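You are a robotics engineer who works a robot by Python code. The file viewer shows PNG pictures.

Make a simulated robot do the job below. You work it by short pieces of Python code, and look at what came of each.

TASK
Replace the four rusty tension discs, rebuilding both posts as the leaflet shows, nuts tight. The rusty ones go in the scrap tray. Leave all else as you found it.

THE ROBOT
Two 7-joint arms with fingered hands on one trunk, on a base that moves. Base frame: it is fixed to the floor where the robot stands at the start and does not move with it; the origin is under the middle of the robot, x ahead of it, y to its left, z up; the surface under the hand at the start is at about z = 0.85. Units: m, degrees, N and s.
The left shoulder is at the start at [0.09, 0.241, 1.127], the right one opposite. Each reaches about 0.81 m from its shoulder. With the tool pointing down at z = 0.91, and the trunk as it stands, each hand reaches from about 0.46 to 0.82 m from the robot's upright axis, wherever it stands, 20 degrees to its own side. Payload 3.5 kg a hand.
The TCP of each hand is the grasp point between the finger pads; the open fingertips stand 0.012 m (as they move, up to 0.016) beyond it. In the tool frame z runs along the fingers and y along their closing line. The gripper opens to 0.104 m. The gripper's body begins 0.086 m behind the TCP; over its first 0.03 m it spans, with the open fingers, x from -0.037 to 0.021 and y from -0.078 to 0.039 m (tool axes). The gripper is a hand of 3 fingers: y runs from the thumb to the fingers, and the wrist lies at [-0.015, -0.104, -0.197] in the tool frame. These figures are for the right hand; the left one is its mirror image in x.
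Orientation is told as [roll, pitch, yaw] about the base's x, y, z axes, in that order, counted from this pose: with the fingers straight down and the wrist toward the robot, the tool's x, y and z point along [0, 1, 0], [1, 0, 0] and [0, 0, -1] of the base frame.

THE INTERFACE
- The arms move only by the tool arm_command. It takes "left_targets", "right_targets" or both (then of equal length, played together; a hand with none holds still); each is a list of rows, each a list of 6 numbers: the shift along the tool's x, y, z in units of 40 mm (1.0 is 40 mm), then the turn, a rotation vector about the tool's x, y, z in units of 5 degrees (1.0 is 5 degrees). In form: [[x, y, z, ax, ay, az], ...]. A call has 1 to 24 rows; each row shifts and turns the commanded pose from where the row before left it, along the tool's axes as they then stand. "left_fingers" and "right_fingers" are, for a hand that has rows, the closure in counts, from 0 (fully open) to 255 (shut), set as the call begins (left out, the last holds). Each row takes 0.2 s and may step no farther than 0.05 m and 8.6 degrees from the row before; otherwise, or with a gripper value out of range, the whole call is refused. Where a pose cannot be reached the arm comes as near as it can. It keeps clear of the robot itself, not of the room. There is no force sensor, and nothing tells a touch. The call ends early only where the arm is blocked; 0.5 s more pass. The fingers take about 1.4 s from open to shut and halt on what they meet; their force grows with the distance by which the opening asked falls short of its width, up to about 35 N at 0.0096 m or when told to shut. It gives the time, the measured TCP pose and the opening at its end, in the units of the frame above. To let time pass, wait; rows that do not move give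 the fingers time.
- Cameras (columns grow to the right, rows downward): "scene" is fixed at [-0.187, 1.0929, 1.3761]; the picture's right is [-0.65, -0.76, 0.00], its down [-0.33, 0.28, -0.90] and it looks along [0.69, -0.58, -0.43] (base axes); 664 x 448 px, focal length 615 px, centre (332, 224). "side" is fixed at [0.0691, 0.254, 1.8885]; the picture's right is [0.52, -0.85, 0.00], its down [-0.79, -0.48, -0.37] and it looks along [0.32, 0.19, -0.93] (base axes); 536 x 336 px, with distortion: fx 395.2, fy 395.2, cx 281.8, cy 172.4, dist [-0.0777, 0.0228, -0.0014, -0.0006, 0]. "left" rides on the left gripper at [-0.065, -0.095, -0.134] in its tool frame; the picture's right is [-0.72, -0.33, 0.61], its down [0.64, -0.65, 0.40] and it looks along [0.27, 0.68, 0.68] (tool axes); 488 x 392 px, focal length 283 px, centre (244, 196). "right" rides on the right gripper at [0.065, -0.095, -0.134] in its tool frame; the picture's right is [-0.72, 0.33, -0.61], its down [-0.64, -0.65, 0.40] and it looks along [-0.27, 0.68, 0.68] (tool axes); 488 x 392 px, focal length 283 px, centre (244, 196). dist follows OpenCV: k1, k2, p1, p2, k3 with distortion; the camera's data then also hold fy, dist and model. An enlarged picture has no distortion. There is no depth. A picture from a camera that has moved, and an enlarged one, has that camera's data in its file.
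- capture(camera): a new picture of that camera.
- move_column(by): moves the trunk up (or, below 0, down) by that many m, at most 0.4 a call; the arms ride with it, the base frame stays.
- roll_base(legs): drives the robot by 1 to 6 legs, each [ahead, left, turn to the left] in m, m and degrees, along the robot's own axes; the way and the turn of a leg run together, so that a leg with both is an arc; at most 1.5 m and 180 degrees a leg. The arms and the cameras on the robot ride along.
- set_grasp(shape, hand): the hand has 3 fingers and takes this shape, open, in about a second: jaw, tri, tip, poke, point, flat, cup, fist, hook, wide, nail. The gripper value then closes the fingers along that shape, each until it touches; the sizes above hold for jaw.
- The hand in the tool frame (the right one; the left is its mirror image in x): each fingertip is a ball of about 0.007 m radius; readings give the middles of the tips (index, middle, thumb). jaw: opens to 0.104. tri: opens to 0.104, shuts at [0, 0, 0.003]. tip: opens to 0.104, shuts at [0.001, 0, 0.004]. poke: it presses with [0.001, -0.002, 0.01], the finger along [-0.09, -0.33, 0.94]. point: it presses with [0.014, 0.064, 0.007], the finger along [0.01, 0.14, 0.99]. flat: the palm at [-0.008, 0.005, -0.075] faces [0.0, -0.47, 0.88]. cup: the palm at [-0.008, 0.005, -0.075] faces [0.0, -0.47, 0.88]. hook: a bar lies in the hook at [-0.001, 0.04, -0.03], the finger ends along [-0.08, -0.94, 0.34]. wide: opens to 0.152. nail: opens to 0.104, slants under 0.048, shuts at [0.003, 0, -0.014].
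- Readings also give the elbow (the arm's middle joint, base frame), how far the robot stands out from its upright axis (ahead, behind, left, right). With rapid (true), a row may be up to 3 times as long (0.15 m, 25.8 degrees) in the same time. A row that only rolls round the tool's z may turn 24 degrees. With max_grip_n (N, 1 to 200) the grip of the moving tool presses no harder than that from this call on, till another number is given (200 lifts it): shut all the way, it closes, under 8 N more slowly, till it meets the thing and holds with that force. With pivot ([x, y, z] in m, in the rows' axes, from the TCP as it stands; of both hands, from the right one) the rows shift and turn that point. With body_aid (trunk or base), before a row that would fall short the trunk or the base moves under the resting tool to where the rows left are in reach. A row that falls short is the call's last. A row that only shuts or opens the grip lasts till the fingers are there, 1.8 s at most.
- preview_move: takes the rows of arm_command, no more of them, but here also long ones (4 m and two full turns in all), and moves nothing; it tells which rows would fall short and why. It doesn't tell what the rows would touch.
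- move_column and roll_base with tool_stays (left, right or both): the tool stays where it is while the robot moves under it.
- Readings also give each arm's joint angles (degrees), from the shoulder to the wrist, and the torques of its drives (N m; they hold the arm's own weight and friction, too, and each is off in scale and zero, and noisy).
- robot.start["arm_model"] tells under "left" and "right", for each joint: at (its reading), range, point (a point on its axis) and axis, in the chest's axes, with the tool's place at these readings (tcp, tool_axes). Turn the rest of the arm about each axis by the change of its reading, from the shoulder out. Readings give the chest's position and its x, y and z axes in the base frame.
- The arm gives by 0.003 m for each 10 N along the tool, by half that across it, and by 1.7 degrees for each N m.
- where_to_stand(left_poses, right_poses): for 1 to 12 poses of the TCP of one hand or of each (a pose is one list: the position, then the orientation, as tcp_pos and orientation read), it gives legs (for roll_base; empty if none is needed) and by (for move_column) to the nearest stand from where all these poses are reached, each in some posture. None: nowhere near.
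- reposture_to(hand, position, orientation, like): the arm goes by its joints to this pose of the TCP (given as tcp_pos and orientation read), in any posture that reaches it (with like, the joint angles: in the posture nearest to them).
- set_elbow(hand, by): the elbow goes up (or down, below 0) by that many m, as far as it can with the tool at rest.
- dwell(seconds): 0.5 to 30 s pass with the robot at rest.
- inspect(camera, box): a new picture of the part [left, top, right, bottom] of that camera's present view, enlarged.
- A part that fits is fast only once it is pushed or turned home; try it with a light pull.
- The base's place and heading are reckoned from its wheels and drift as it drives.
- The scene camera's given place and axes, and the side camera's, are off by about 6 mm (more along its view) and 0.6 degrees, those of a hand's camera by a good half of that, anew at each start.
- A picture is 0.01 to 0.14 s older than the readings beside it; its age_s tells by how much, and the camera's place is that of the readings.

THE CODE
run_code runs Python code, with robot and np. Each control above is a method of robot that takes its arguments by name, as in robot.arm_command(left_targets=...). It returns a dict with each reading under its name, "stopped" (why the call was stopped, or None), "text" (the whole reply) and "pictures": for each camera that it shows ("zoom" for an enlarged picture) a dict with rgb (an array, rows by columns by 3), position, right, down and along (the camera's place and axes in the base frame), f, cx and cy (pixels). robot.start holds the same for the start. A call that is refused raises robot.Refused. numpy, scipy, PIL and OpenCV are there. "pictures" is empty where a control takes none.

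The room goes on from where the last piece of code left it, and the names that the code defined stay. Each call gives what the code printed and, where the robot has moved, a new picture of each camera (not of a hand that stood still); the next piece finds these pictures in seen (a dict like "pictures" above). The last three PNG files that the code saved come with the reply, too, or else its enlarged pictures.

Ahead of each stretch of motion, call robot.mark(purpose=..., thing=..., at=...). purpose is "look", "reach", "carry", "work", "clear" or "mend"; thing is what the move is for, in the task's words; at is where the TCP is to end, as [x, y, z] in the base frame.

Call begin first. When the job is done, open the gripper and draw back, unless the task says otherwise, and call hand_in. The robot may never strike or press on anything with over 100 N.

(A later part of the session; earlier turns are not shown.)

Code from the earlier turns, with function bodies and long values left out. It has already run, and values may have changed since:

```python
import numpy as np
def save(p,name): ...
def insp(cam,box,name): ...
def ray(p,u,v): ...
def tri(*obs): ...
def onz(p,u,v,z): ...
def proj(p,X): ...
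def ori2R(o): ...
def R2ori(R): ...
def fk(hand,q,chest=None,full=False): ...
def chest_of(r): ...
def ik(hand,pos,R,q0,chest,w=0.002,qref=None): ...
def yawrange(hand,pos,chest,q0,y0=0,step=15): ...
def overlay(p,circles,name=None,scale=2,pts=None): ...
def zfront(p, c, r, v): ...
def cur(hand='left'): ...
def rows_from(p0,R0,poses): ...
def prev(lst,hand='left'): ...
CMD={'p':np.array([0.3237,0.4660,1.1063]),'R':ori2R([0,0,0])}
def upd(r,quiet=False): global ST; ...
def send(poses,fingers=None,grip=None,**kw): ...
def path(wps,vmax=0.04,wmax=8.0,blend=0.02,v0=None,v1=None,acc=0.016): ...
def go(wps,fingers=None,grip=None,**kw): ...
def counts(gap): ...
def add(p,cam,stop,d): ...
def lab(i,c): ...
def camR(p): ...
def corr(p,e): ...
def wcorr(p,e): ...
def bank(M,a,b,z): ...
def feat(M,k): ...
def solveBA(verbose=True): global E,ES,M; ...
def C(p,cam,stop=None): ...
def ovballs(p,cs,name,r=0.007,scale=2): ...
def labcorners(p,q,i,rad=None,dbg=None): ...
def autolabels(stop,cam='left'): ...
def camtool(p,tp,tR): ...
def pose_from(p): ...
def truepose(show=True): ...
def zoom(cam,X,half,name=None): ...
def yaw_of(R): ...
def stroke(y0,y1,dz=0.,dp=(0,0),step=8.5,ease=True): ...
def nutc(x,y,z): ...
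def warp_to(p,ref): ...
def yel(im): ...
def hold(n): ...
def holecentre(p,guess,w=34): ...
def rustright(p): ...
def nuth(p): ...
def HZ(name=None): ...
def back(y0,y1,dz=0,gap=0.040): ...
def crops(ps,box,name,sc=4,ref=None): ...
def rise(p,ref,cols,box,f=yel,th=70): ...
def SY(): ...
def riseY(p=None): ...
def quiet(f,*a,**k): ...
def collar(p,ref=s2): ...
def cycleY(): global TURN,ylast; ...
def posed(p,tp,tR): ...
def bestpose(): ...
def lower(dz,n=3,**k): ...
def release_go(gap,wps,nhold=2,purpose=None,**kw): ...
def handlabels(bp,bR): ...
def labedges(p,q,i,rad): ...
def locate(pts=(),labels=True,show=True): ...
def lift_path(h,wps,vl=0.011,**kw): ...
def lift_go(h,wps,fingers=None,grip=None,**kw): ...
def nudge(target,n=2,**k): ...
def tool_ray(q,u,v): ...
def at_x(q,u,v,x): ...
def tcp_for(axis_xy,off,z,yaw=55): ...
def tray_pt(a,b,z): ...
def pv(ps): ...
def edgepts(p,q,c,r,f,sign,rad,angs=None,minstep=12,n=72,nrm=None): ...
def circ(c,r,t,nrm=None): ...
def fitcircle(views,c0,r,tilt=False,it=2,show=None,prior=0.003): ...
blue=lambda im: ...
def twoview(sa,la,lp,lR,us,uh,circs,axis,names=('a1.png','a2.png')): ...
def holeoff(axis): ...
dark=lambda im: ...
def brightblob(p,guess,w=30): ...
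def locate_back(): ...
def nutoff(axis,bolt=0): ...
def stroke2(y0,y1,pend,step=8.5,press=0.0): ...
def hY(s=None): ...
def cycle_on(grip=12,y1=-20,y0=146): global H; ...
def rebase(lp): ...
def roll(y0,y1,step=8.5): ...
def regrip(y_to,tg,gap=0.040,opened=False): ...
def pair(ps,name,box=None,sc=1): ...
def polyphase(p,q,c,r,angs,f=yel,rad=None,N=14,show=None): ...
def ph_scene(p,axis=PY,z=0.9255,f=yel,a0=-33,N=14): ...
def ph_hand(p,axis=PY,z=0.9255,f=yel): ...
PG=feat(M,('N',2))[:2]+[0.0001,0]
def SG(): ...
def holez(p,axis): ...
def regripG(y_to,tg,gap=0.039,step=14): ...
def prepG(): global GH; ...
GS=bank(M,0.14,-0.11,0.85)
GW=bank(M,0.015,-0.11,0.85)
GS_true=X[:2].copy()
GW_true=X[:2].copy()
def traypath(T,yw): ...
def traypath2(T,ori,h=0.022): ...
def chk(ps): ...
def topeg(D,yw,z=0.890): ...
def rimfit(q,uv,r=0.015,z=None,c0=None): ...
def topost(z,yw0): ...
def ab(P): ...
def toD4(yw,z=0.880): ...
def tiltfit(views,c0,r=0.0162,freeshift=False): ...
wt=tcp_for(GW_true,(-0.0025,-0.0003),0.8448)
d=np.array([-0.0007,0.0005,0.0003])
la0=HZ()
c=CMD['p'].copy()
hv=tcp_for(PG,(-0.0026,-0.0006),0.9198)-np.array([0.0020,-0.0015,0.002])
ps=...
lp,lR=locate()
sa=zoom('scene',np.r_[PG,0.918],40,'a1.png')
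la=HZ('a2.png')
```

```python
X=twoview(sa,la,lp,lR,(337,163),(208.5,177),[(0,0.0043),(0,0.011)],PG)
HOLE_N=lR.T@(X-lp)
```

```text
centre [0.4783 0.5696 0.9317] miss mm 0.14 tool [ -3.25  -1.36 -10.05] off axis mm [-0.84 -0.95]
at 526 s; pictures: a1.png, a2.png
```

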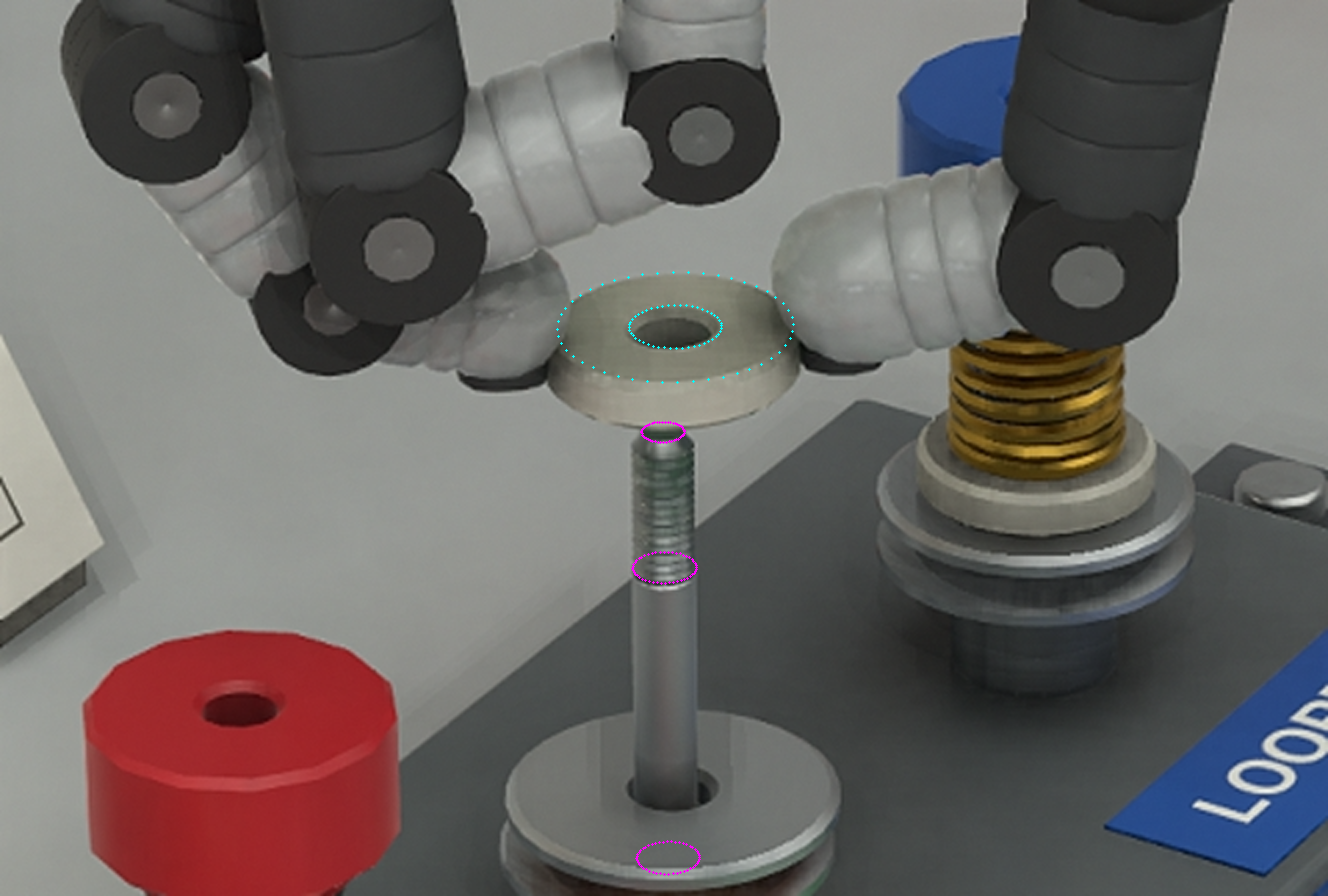

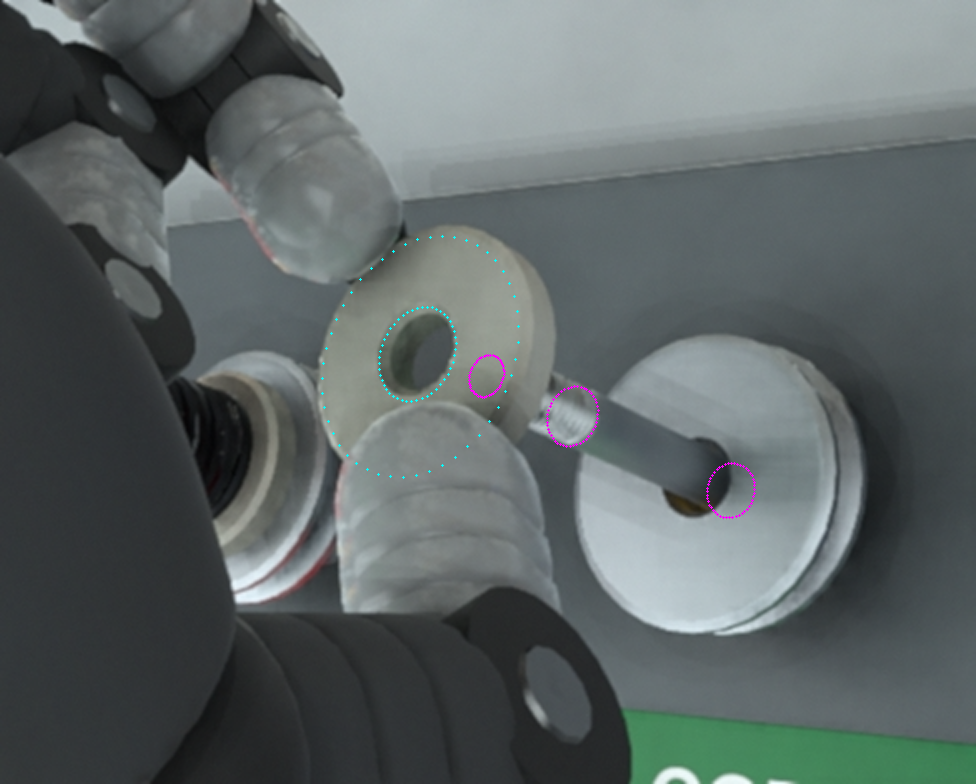

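```python
c=CMD['p'].copy()
send([(c+[0.0003,0.0010,-z],CMD['R']) for z in (0.002,0.005,0.008,0.012,0.0155)])
lp,lR=locate();X=lp+lR@HOLE_N;print('hole',X,np.round((X[:2]-PG)*1000,2))
sa=zoom('scene',np.r_[PG,0.91],40,'a1.png');la=HZ('a2.png')
```

```text
#214 t 526.9 stopped None | cmd [0.4757 0.5751 0.9023] [ 0.  0. 55.] meas [0.4774 0.5752 0.9059] [-0.1, 0.1, 55.2] err mm [1.7 0.1 3.6]
   gap 0.0172 tips [[-0.0027, 0.0151, -0.0132], [0.0083, -0.0036, -0.0575], [-0.0028, -0.0175, -0.0153]] q [-24.0, 93.3, 29.2, 103.2, 54.9, -72.7, 77.9] tq [7.19, 6.9, 7.52, -0.25, -0.68, 0.2, -0.07]
   located [0.4771 0.5742 0.9055] [-0.08  0.18 55.17] sd mm [0.08 0.08 0.2 ] edges 7 rms 0.41 loc-cmd mm [ 1.48 -0.89  3.23]
hole [0.479  0.5713 0.9156] [-0.11  0.65]
at 527 s; pictures: scene, left, side, a1.png, a2.png
```

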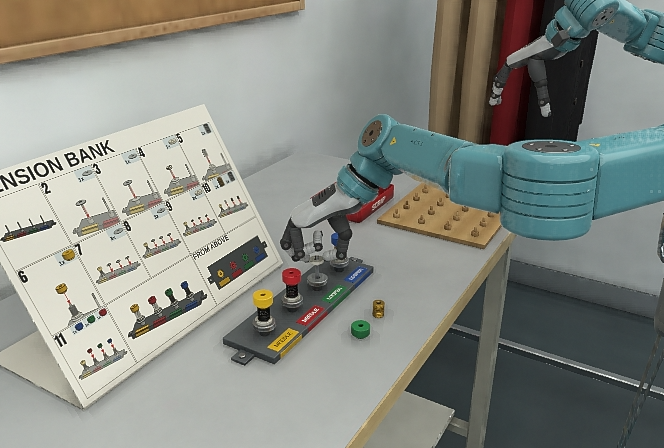

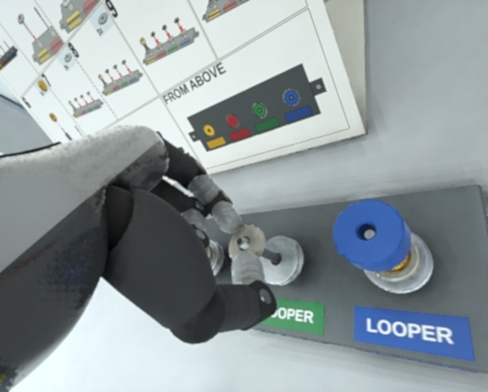

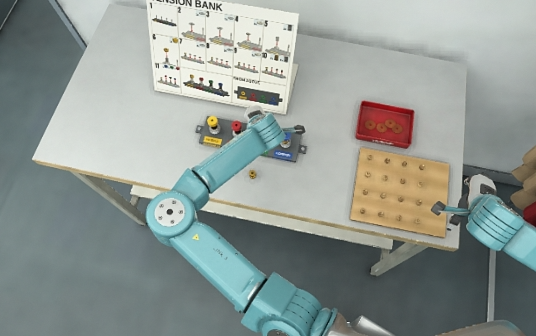

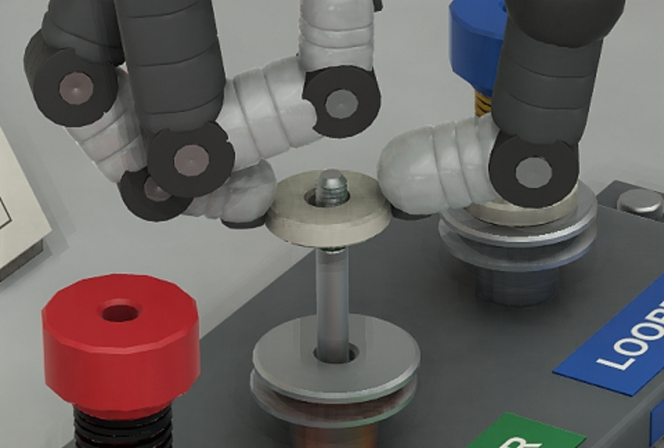

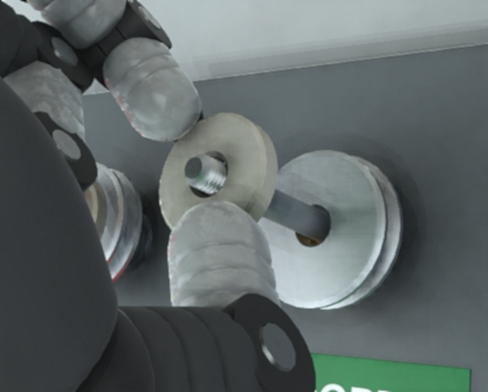

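```python
c=CMD['p'].copy();H=0.0288
send([(c+[-0.0002,-0.0003,-z],CMD['R']) for z in (0.003,0.010,0.018,0.0245,0.0275,H)])
lp,lR=locate();X=lp+lR@HOLE_N;print('hole',X,np.round((X[:2]-PG)*1000,2))
if X[2]<0.8882:
    robot.mark(purpose='clear',thing='white washer of the green post',at=[float(x) for x in CMD['p']])
    send(hold(2),fingers=counts(0.0345))
    lp,lR=locate();print('axis in tool mm',np.round(lR.T@(np.r_[PG,0.8865]-lp)*1000,2))
sa=zoom('scene',np.r_[PG,0.89],40,'a1.png');la=HZ();overlay(posed(la,lp,lR),[(*PG,0.8865,0.011)],'a2.png');
```

```text
#215 t 528.3 stopped None | cmd [0.4755 0.5748 0.8735] [ 0.  0. 55.] meas [0.4764 0.5731 0.8773] [-0.1, 0.0, 55.2] err mm [ 0.9 -1.7  3.8]
   gap 0.0174 tips [[-0.0027, 0.0151, -0.0132], [0.0083, -0.0036, -0.0575], [-0.0027, -0.018, -0.0154]] q [-27.7, 95.0, 26.4, 102.7, 53.2, -67.5, 82.5] tq [5.61, 6.95, 6.03, -0.45, -0.12, 0.32, -0.07]
   located [0.4775 0.5726 0.8771] [-0.13  0.01 55.11] sd mm [0.04 0.06 0.17] edges 8 rms 0.32 loc-cmd mm [ 2.05 -2.16  3.61]
hole [0.4794 0.5697 0.8872] [ 0.23 -0.94]
#216 t 529.7 stopped None | cmd [0.4755 0.5748 0.8735] [ 0.  0. 55.] meas [0.4762 0.5727 0.876 ] [-0.1, 0.1, 55.2] err mm [ 0.7 -2.1  2.5]
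   gap 0.0337 tips [[-0.0018, 0.0238, -0.0131], [0.0091, -0.004, -0.0481], [-0.002, -0.0251, -0.0151]] q [-27.8, 95.1, 26.3, 102.6, 53.2, -67.4, 82.7] tq [7.56, 7.57, 7.59, -0.37, -0.55, 0.13, -0.08]
   located [0.4775 0.5726 0.8755] [-0.04  0.1  55.13] sd mm [0.04 0.06 0.17] edges 7 rms 0.27 loc-cmd mm [ 2.   -2.16  2.01]
axis in tool mm [ -2.55  -0.71 -10.99]
at 530 s; pictures: scene, left, side, a1.png, a2.png
```

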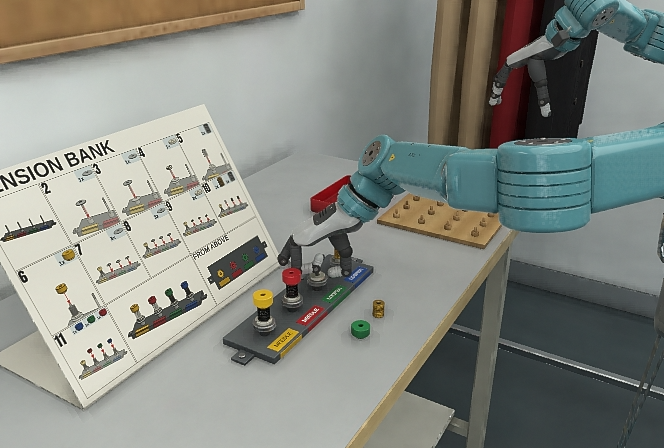

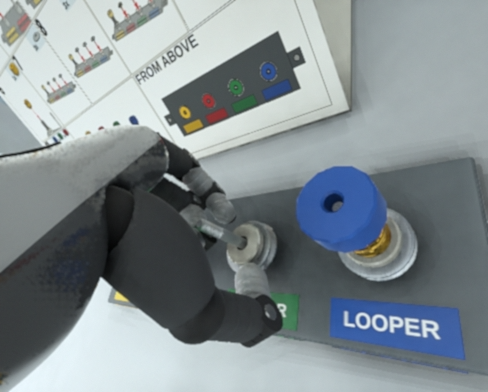

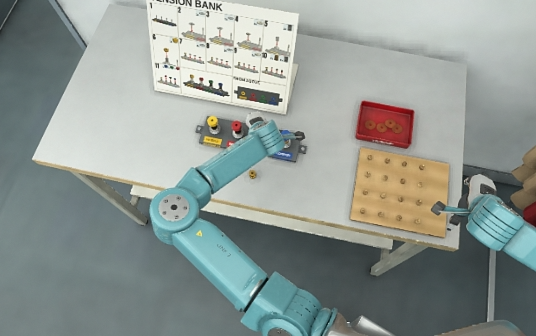

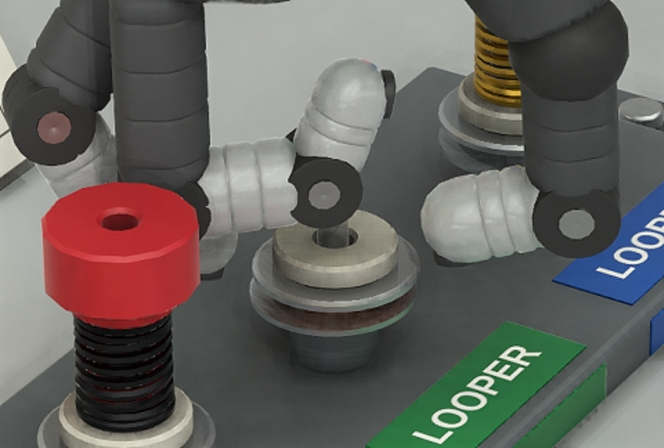

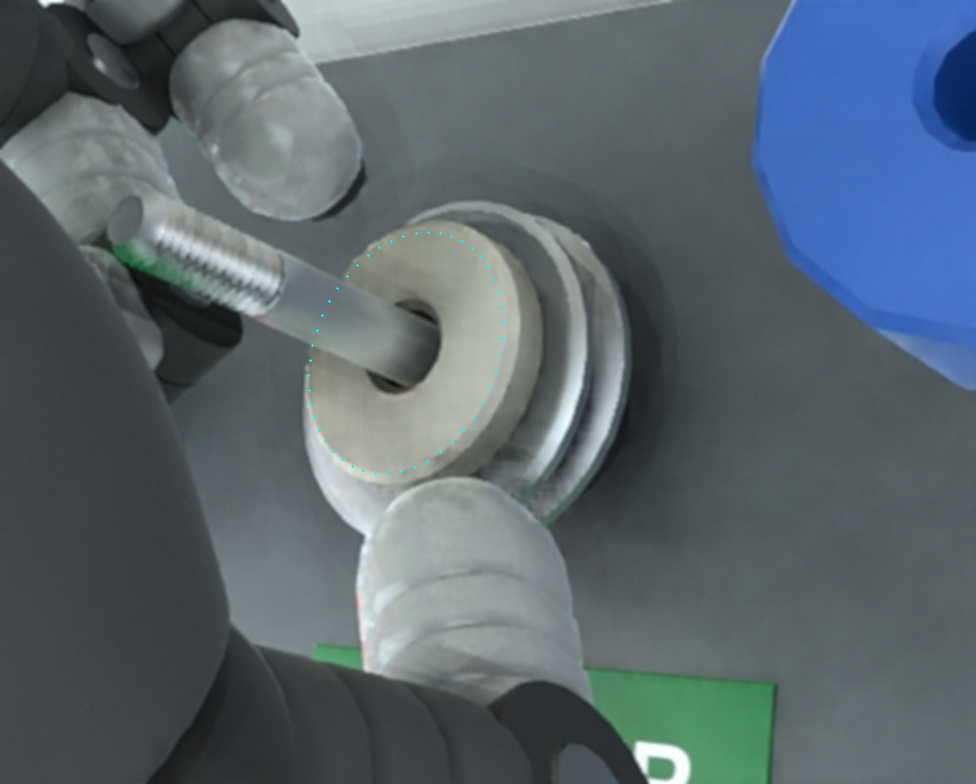

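```python
st=tcp_for(GS_true,(0.0004,0.0006),0.868)
robot.mark(purpose='reach',thing='spring of the green post',at=[float(x) for x in st])
c=CMD['p'].copy();B=np.array([0.0016,-0.0018,0.002]);hv=np.r_[(st-B)[:2],0.905]
ps=[(c+[0.0,0.0,h],CMD['R']) for h in (0.003,0.012,0.025,0.039,0.052)]
CMD['p']=ps[-1][0]
try: ps+=path([(CMD['p']+[-0.008,-0.003,0.016],55,0.010),(np.r_[c[:2]+(hv[:2]-c[:2])*0.7,0.938],55,0.03),(hv,55)],vmax=0.03,v0=0.013,v1=0.003)
finally: CMD['p']=c
print(len(ps),chk(ps));send(ps)
upd(robot.set_grasp(shape='tri',hand='left'))
send(path([(st-B,55)],vmax=0.008,v0=0.002,v1=0.002),fingers=counts(0.031))
lp,lR=locate();print('spring in tool mm',np.round(lR.T@(np.r_[GS_true,0.872]-lp)*1000,2))
sa=zoom('scene',np.r_[GS[:2],0.865],40,'a1.png');la=HZ();overlay(posed(la,lp,lR),[(*GS_true,0.872,0.008)],'a2.png');save(SG(),'a3.png')
```

```text
11 ok
#217 t 532.3 stopped None | cmd [0.3735 0.5364 0.905 ] [ 0.  0. 55.] meas [0.3741 0.5349 0.9078] [-0.1, 0.0, 55.2] err mm [ 0.6 -1.5  2.8]
   gap 0.0337 tips [[-0.0018, 0.0238, -0.0131], [0.0091, -0.0042, -0.0472], [-0.002, -0.0251, -0.0151]] q [-22.4, 63.5, 45.1, 128.8, 41.7, -96.8, 66.1] tq [2.78, 7.19, 6.84, 2.13, -0.43, 0.22, -0.09]
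#218 t 533.2 stopped None | cmd [0.3735 0.5364 0.905 ] [ 0.  0. 55.] meas [0.3742 0.5349 0.9078] [-0.1, 0.1, 55.2] err mm [ 0.7 -1.5  2.8]
   gap 0.0934 tips [[-0.007, 0.0553, 0.003], [0.0091, 0.0534, 0.0048], [-0.0012, -0.0578, 0.0021]] q [-22.3, 63.6, 45.1, 128.7, 41.8, -96.8, 66.2] tq [3.55, 7.02, 6.86, 1.98, -0.57, 0.29, -0.07]
#219 t 535.0 stopped None | cmd [0.3735 0.5364 0.866 ] [ 0.  0. 55.] meas [0.3749 0.5354 0.8688] [-0.1, 0.1, 55.2] err mm [ 1.4 -1.   2.8]
   gap 0.032 tips [[-0.0078, 0.0208, 0.0033], [0.0089, 0.023, 0.0028], [0.0005, -0.0209, 0.0024]] q [-25.1, 62.2, 40.1, 127.3, 37.2, -90.6, 68.6] tq [2.62, 6.11, 6.98, 2.66, -0.59, 0.29, -0.08]
   located [0.3757 0.5349 0.8679] [-0.08  0.15 55.16] sd mm [0.09 0.1  0.15] edges 10 rms 0.3 loc-cmd mm [ 2.14 -1.52  1.86]
spring in tool mm [ 0.68  0.05 -4.14]
at 535 s; pictures: scene, left, side, a1.png, a2.png, a3.png
```

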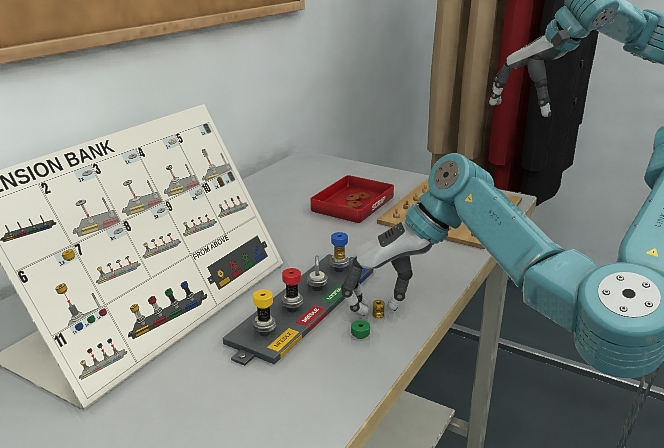

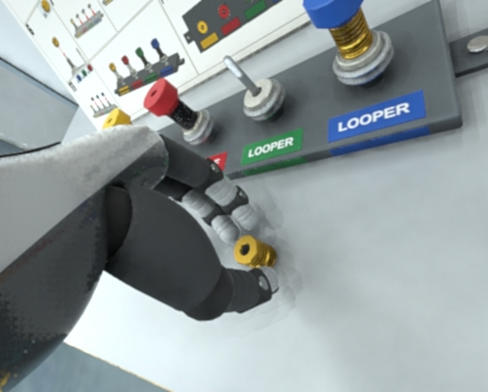

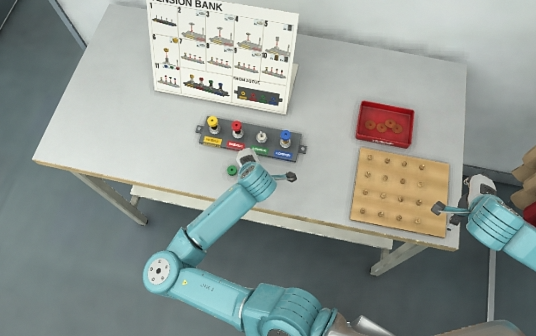

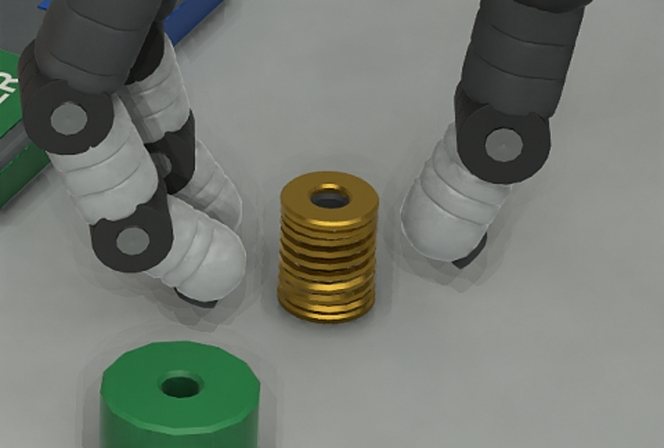

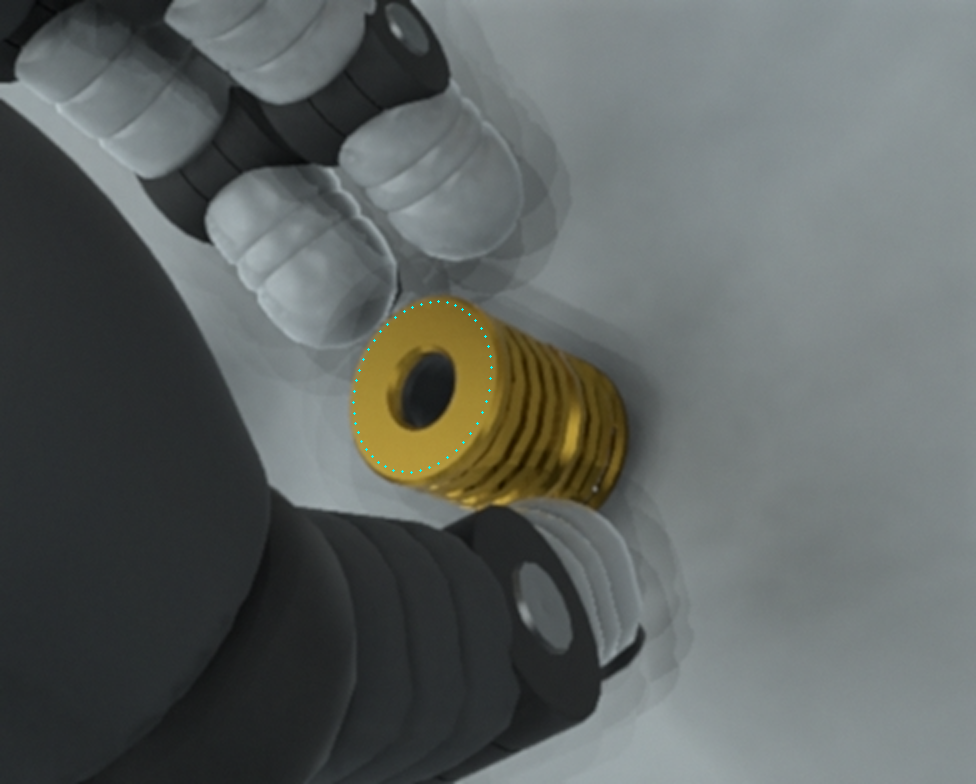

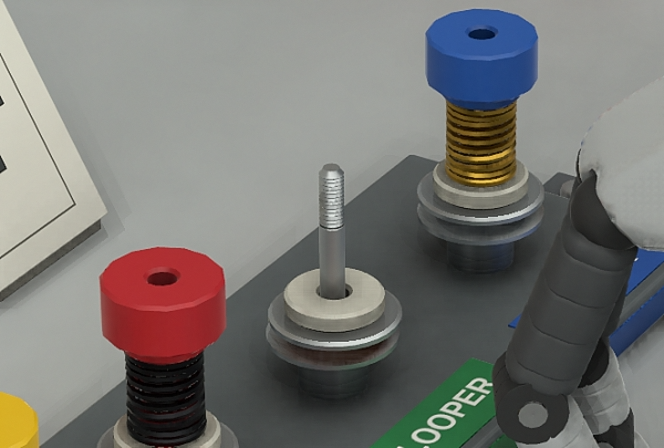

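```python
send(hold(4),fingers=counts(0.009),grip=6)
sa=zoom('scene',np.r_[GS[:2],0.865],40,'a1.png');la=HZ('a2.png')
```

```text
#220 t 536.5 stopped None | cmd [0.3735 0.5364 0.866 ] [ 0.  0. 55.] meas [0.3749 0.5355 0.8689] [-0.1, 0.1, 55.2] err mm [ 1.4 -0.9  2.9]
   gap 0.0131 tips [[-0.0085, 0.0116, 0.0036], [0.0088, 0.0128, 0.0045], [0.0012, -0.0149, 0.0035]] q [-25.1, 62.2, 40.1, 127.3, 37.2, -90.6, 68.6] tq [2.97, 6.91, 6.5, 2.64, -0.56, 0.29, -0.13]
at 537 s; pictures: scene, left, side, a1.png, a2.png
```

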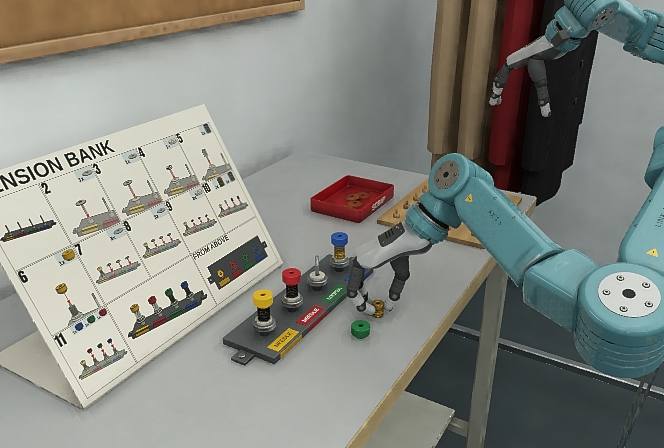

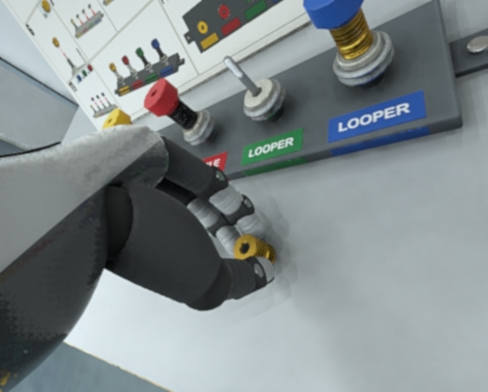

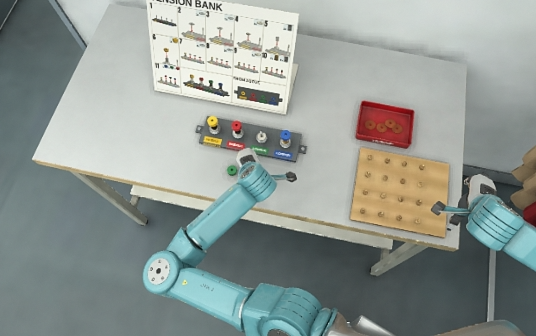

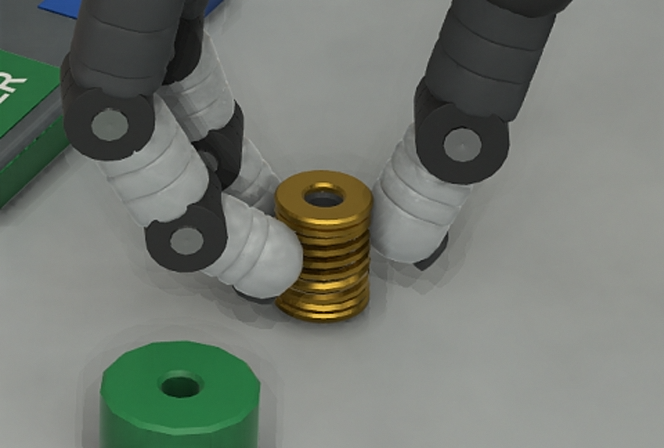

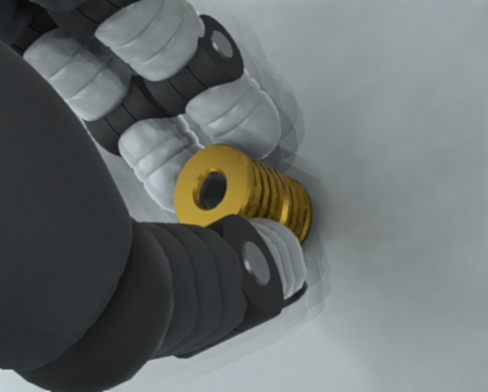

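```python
tg=tcp_for(PG,(0.0005,0.0010),0.9045)
robot.mark(purpose='carry',thing='spring of the green post',at=[float(x) for x in tg])
c=CMD['p'].copy();hv=np.r_[tg[:2],0.943]-np.array([0.0015,-0.0015,0.0028])
ps=path([(c+[0.0,0.0,0.035],55,0.018),(np.r_[c[:2]+(hv[:2]-c[:2])*0.4,0.952],55,0.03),(np.r_[hv[:2],0.954],55,0.010),(hv,55)],vmax=0.024,v0=0.003,v1=0.002,acc=0.008)
print(len(ps),chk(ps));send(ps)
lp,lR=locate()
sa=zoom('scene',np.r_[PG,0.93],40,'a1.png');la=HZ('a2.png')
```

```text
11 ok
#221 t 539.2 stopped None | cmd [0.4775 0.571  0.9402] [ 0.  0. 55.] meas [0.4754 0.5715 0.9435] [-0.1, 0.1, 55.2] err mm [-2.1  0.5  3.3]
   gap 0.011 tips [[-0.0085, 0.0116, 0.0036], [0.0086, 0.012, 0.0039], [-0.0011, -0.0144, 0.0037]] q [-18.2, 93.0, 30.5, 103.9, 57.5, -78.6, 74.3] tq [6.7, 8.61, 7.68, -0.95, -0.58, 0.26, -0.05]
   located [0.4767 0.5708 0.9426] [-0.15  0.14 55.12] sd mm [0.12 0.07 0.15] edges 12 rms 0.31 loc-cmd mm [-0.78 -0.18  2.37]
at 539 s; pictures: scene, left, side, a1.png, a2.png
```

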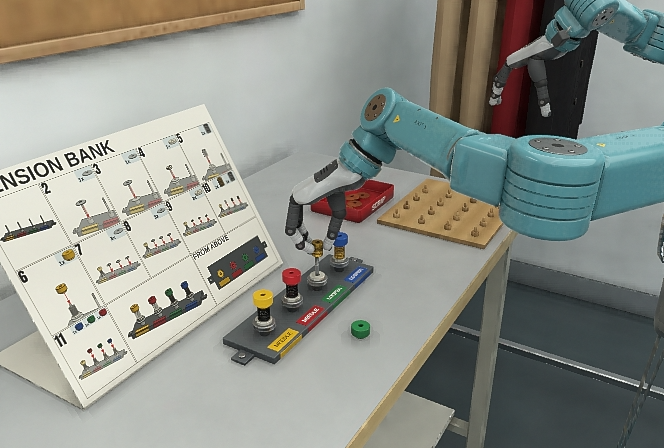

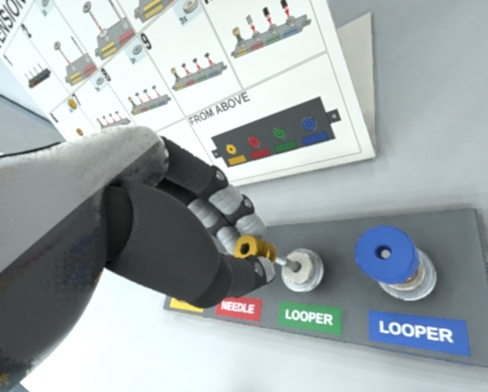

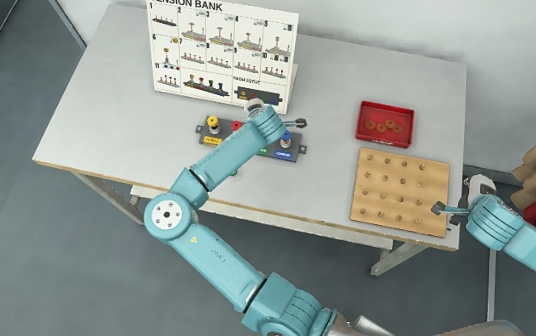

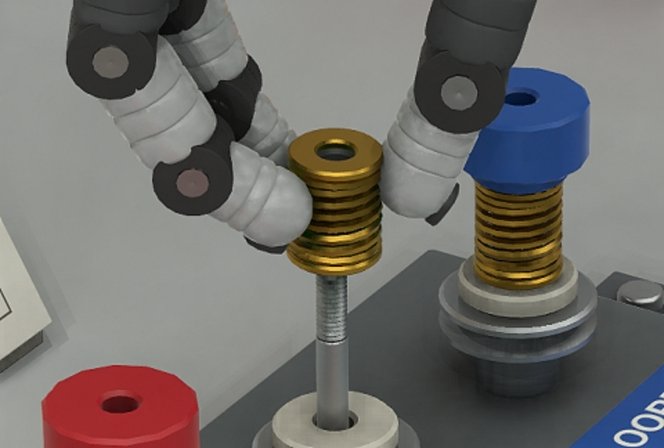

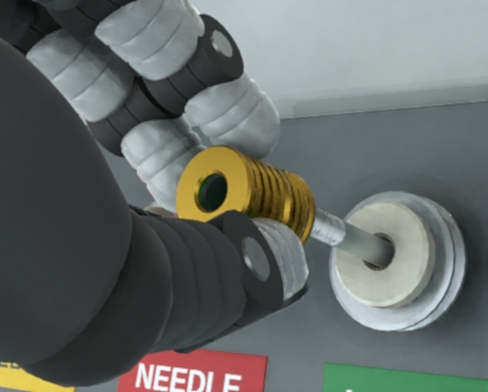

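```python
X=twoview(sa,la,lp,lR,(335.5,149.5),(210,191.5),[(0,0.0085),(-0.022,0.0085)],PG)
SPR_T=lR.T@(X-lp)
```

```text
centre [0.4763 0.5716 0.9464] miss mm 0.15 tool [ 0.79  0.39 -3.84] off axis mm [-2.87  0.99]
at 539 s; pictures: a1.png, a2.png
```

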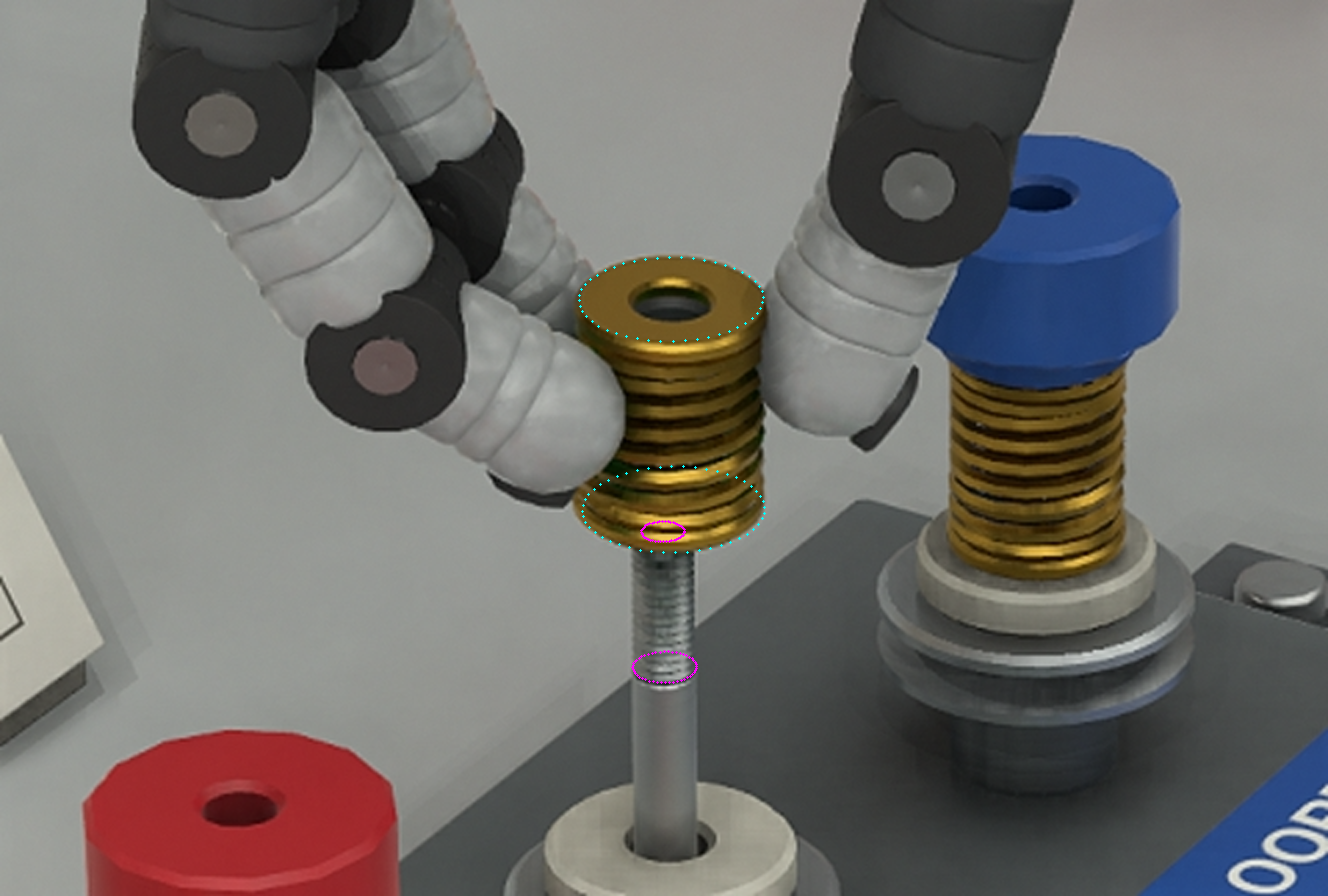

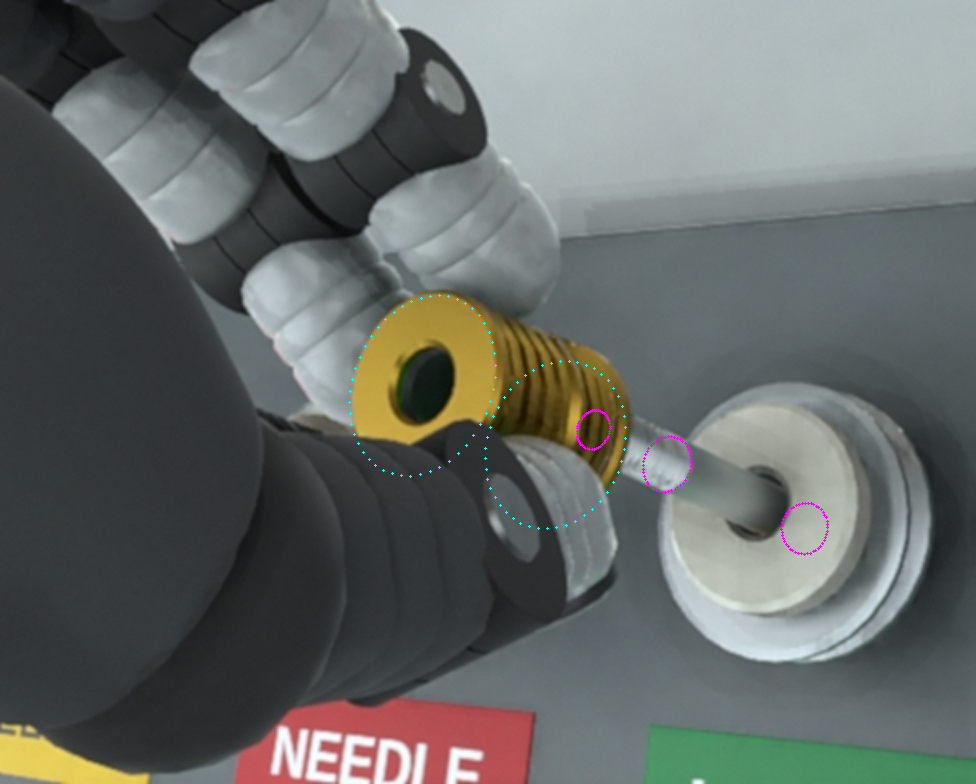

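```python
d=np.array([0.0014,-0.0004,-0.0014])
send([(CMD['p']+d*u,CMD['R']) for u in (0.65,1)])
lp,lR=locate();X=lp+lR@SPR_T;print('top',X,np.round((X[:2]-PG)*1000,2))
```

```text
#222 t 540.1 stopped None | cmd [0.4789 0.5706 0.9388] [ 0.  0. 55.] meas [0.477  0.5712 0.9404] [0.0, 0.1, 55.2] err mm [-1.9  0.6  1.6]
   gap 0.011 tips [[-0.0085, 0.0116, 0.0036], [0.0086, 0.012, 0.0039], [-0.0011, -0.0144, 0.0037]] q [-18.8, 94.0, 30.0, 103.5, 57.8, -77.6, 75.0] tq [7.68, 7.53, 7.9, -0.36, -0.63, 0.12, -0.13]
   located [0.4792 0.5703 0.9404] [-0.07  0.16 55.13] sd mm [0.12 0.07 0.15] edges 12 rms 0.3 loc-cmd mm [ 0.33 -0.3   1.63]
top [0.4788 0.5711 0.9443] [-0.36  0.47]
at 540 s; pictures: scene, side, 1431_zoom.png, 1432_zoom.png, 1433_zoom.png
```

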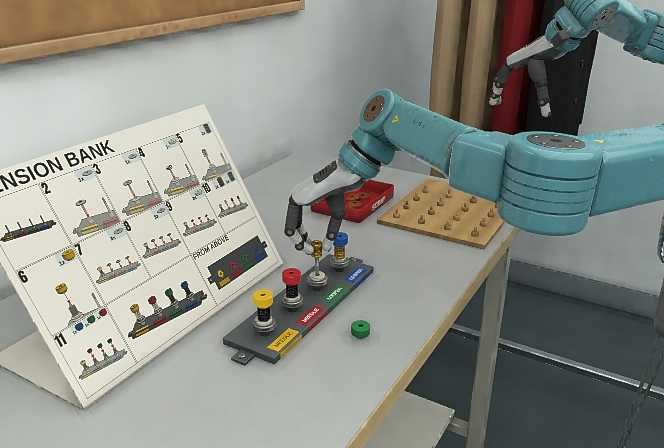

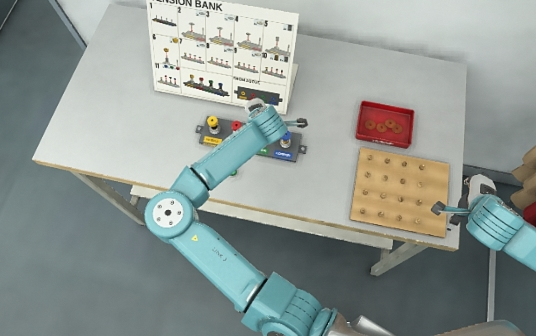

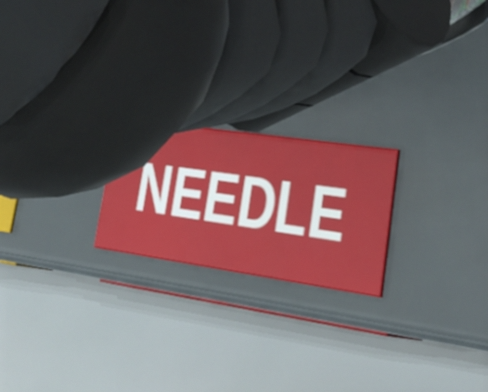

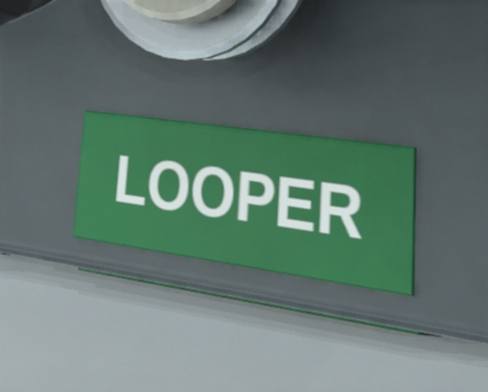

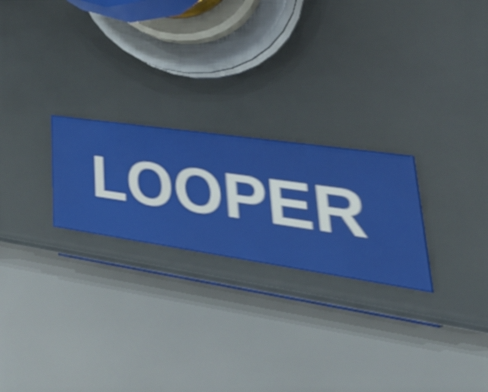

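```python
c=CMD['p'].copy()
send([(c+[-0.0003*(z>0.005),0,-z],CMD['R']) for z in (0.002,0.005,0.009,0.013)])
lp,lR=locate();X=lp+lR@SPR_T;print('top',X,np.round((X[:2]-PG)*1000,2))
sa=zoom('scene',np.r_[PG,0.915],40,'a1.png');la=HZ('a2.png')
```

```text
#223 t 541.2 stopped None | cmd [0.4786 0.5706 0.9258] [ 0.  0. 55.] meas [0.4795 0.5708 0.9287] [0.0, 0.1, 55.2] err mm [0.9 0.2 2.9]
   gap 0.0111 tips [[-0.0085, 0.0116, 0.0036], [0.0086, 0.012, 0.0039], [-0.0011, -0.0144, 0.0037]] q [-20.3, 94.5, 28.8, 103.4, 57.2, -75.5, 76.6] tq [7.15, 7.77, 7.87, -0.95, -0.7, 0.33, -0.04]
   located [0.4803 0.5696 0.9278] [-0.09  0.17 55.12] sd mm [0.1  0.06 0.15] edges 12 rms 0.33 loc-cmd mm [ 1.7  -1.01  1.98]
top [0.4799 0.5704 0.9316] [ 0.71 -0.23]
at 541 s; pictures: scene, left, side, a1.png, a2.png
```

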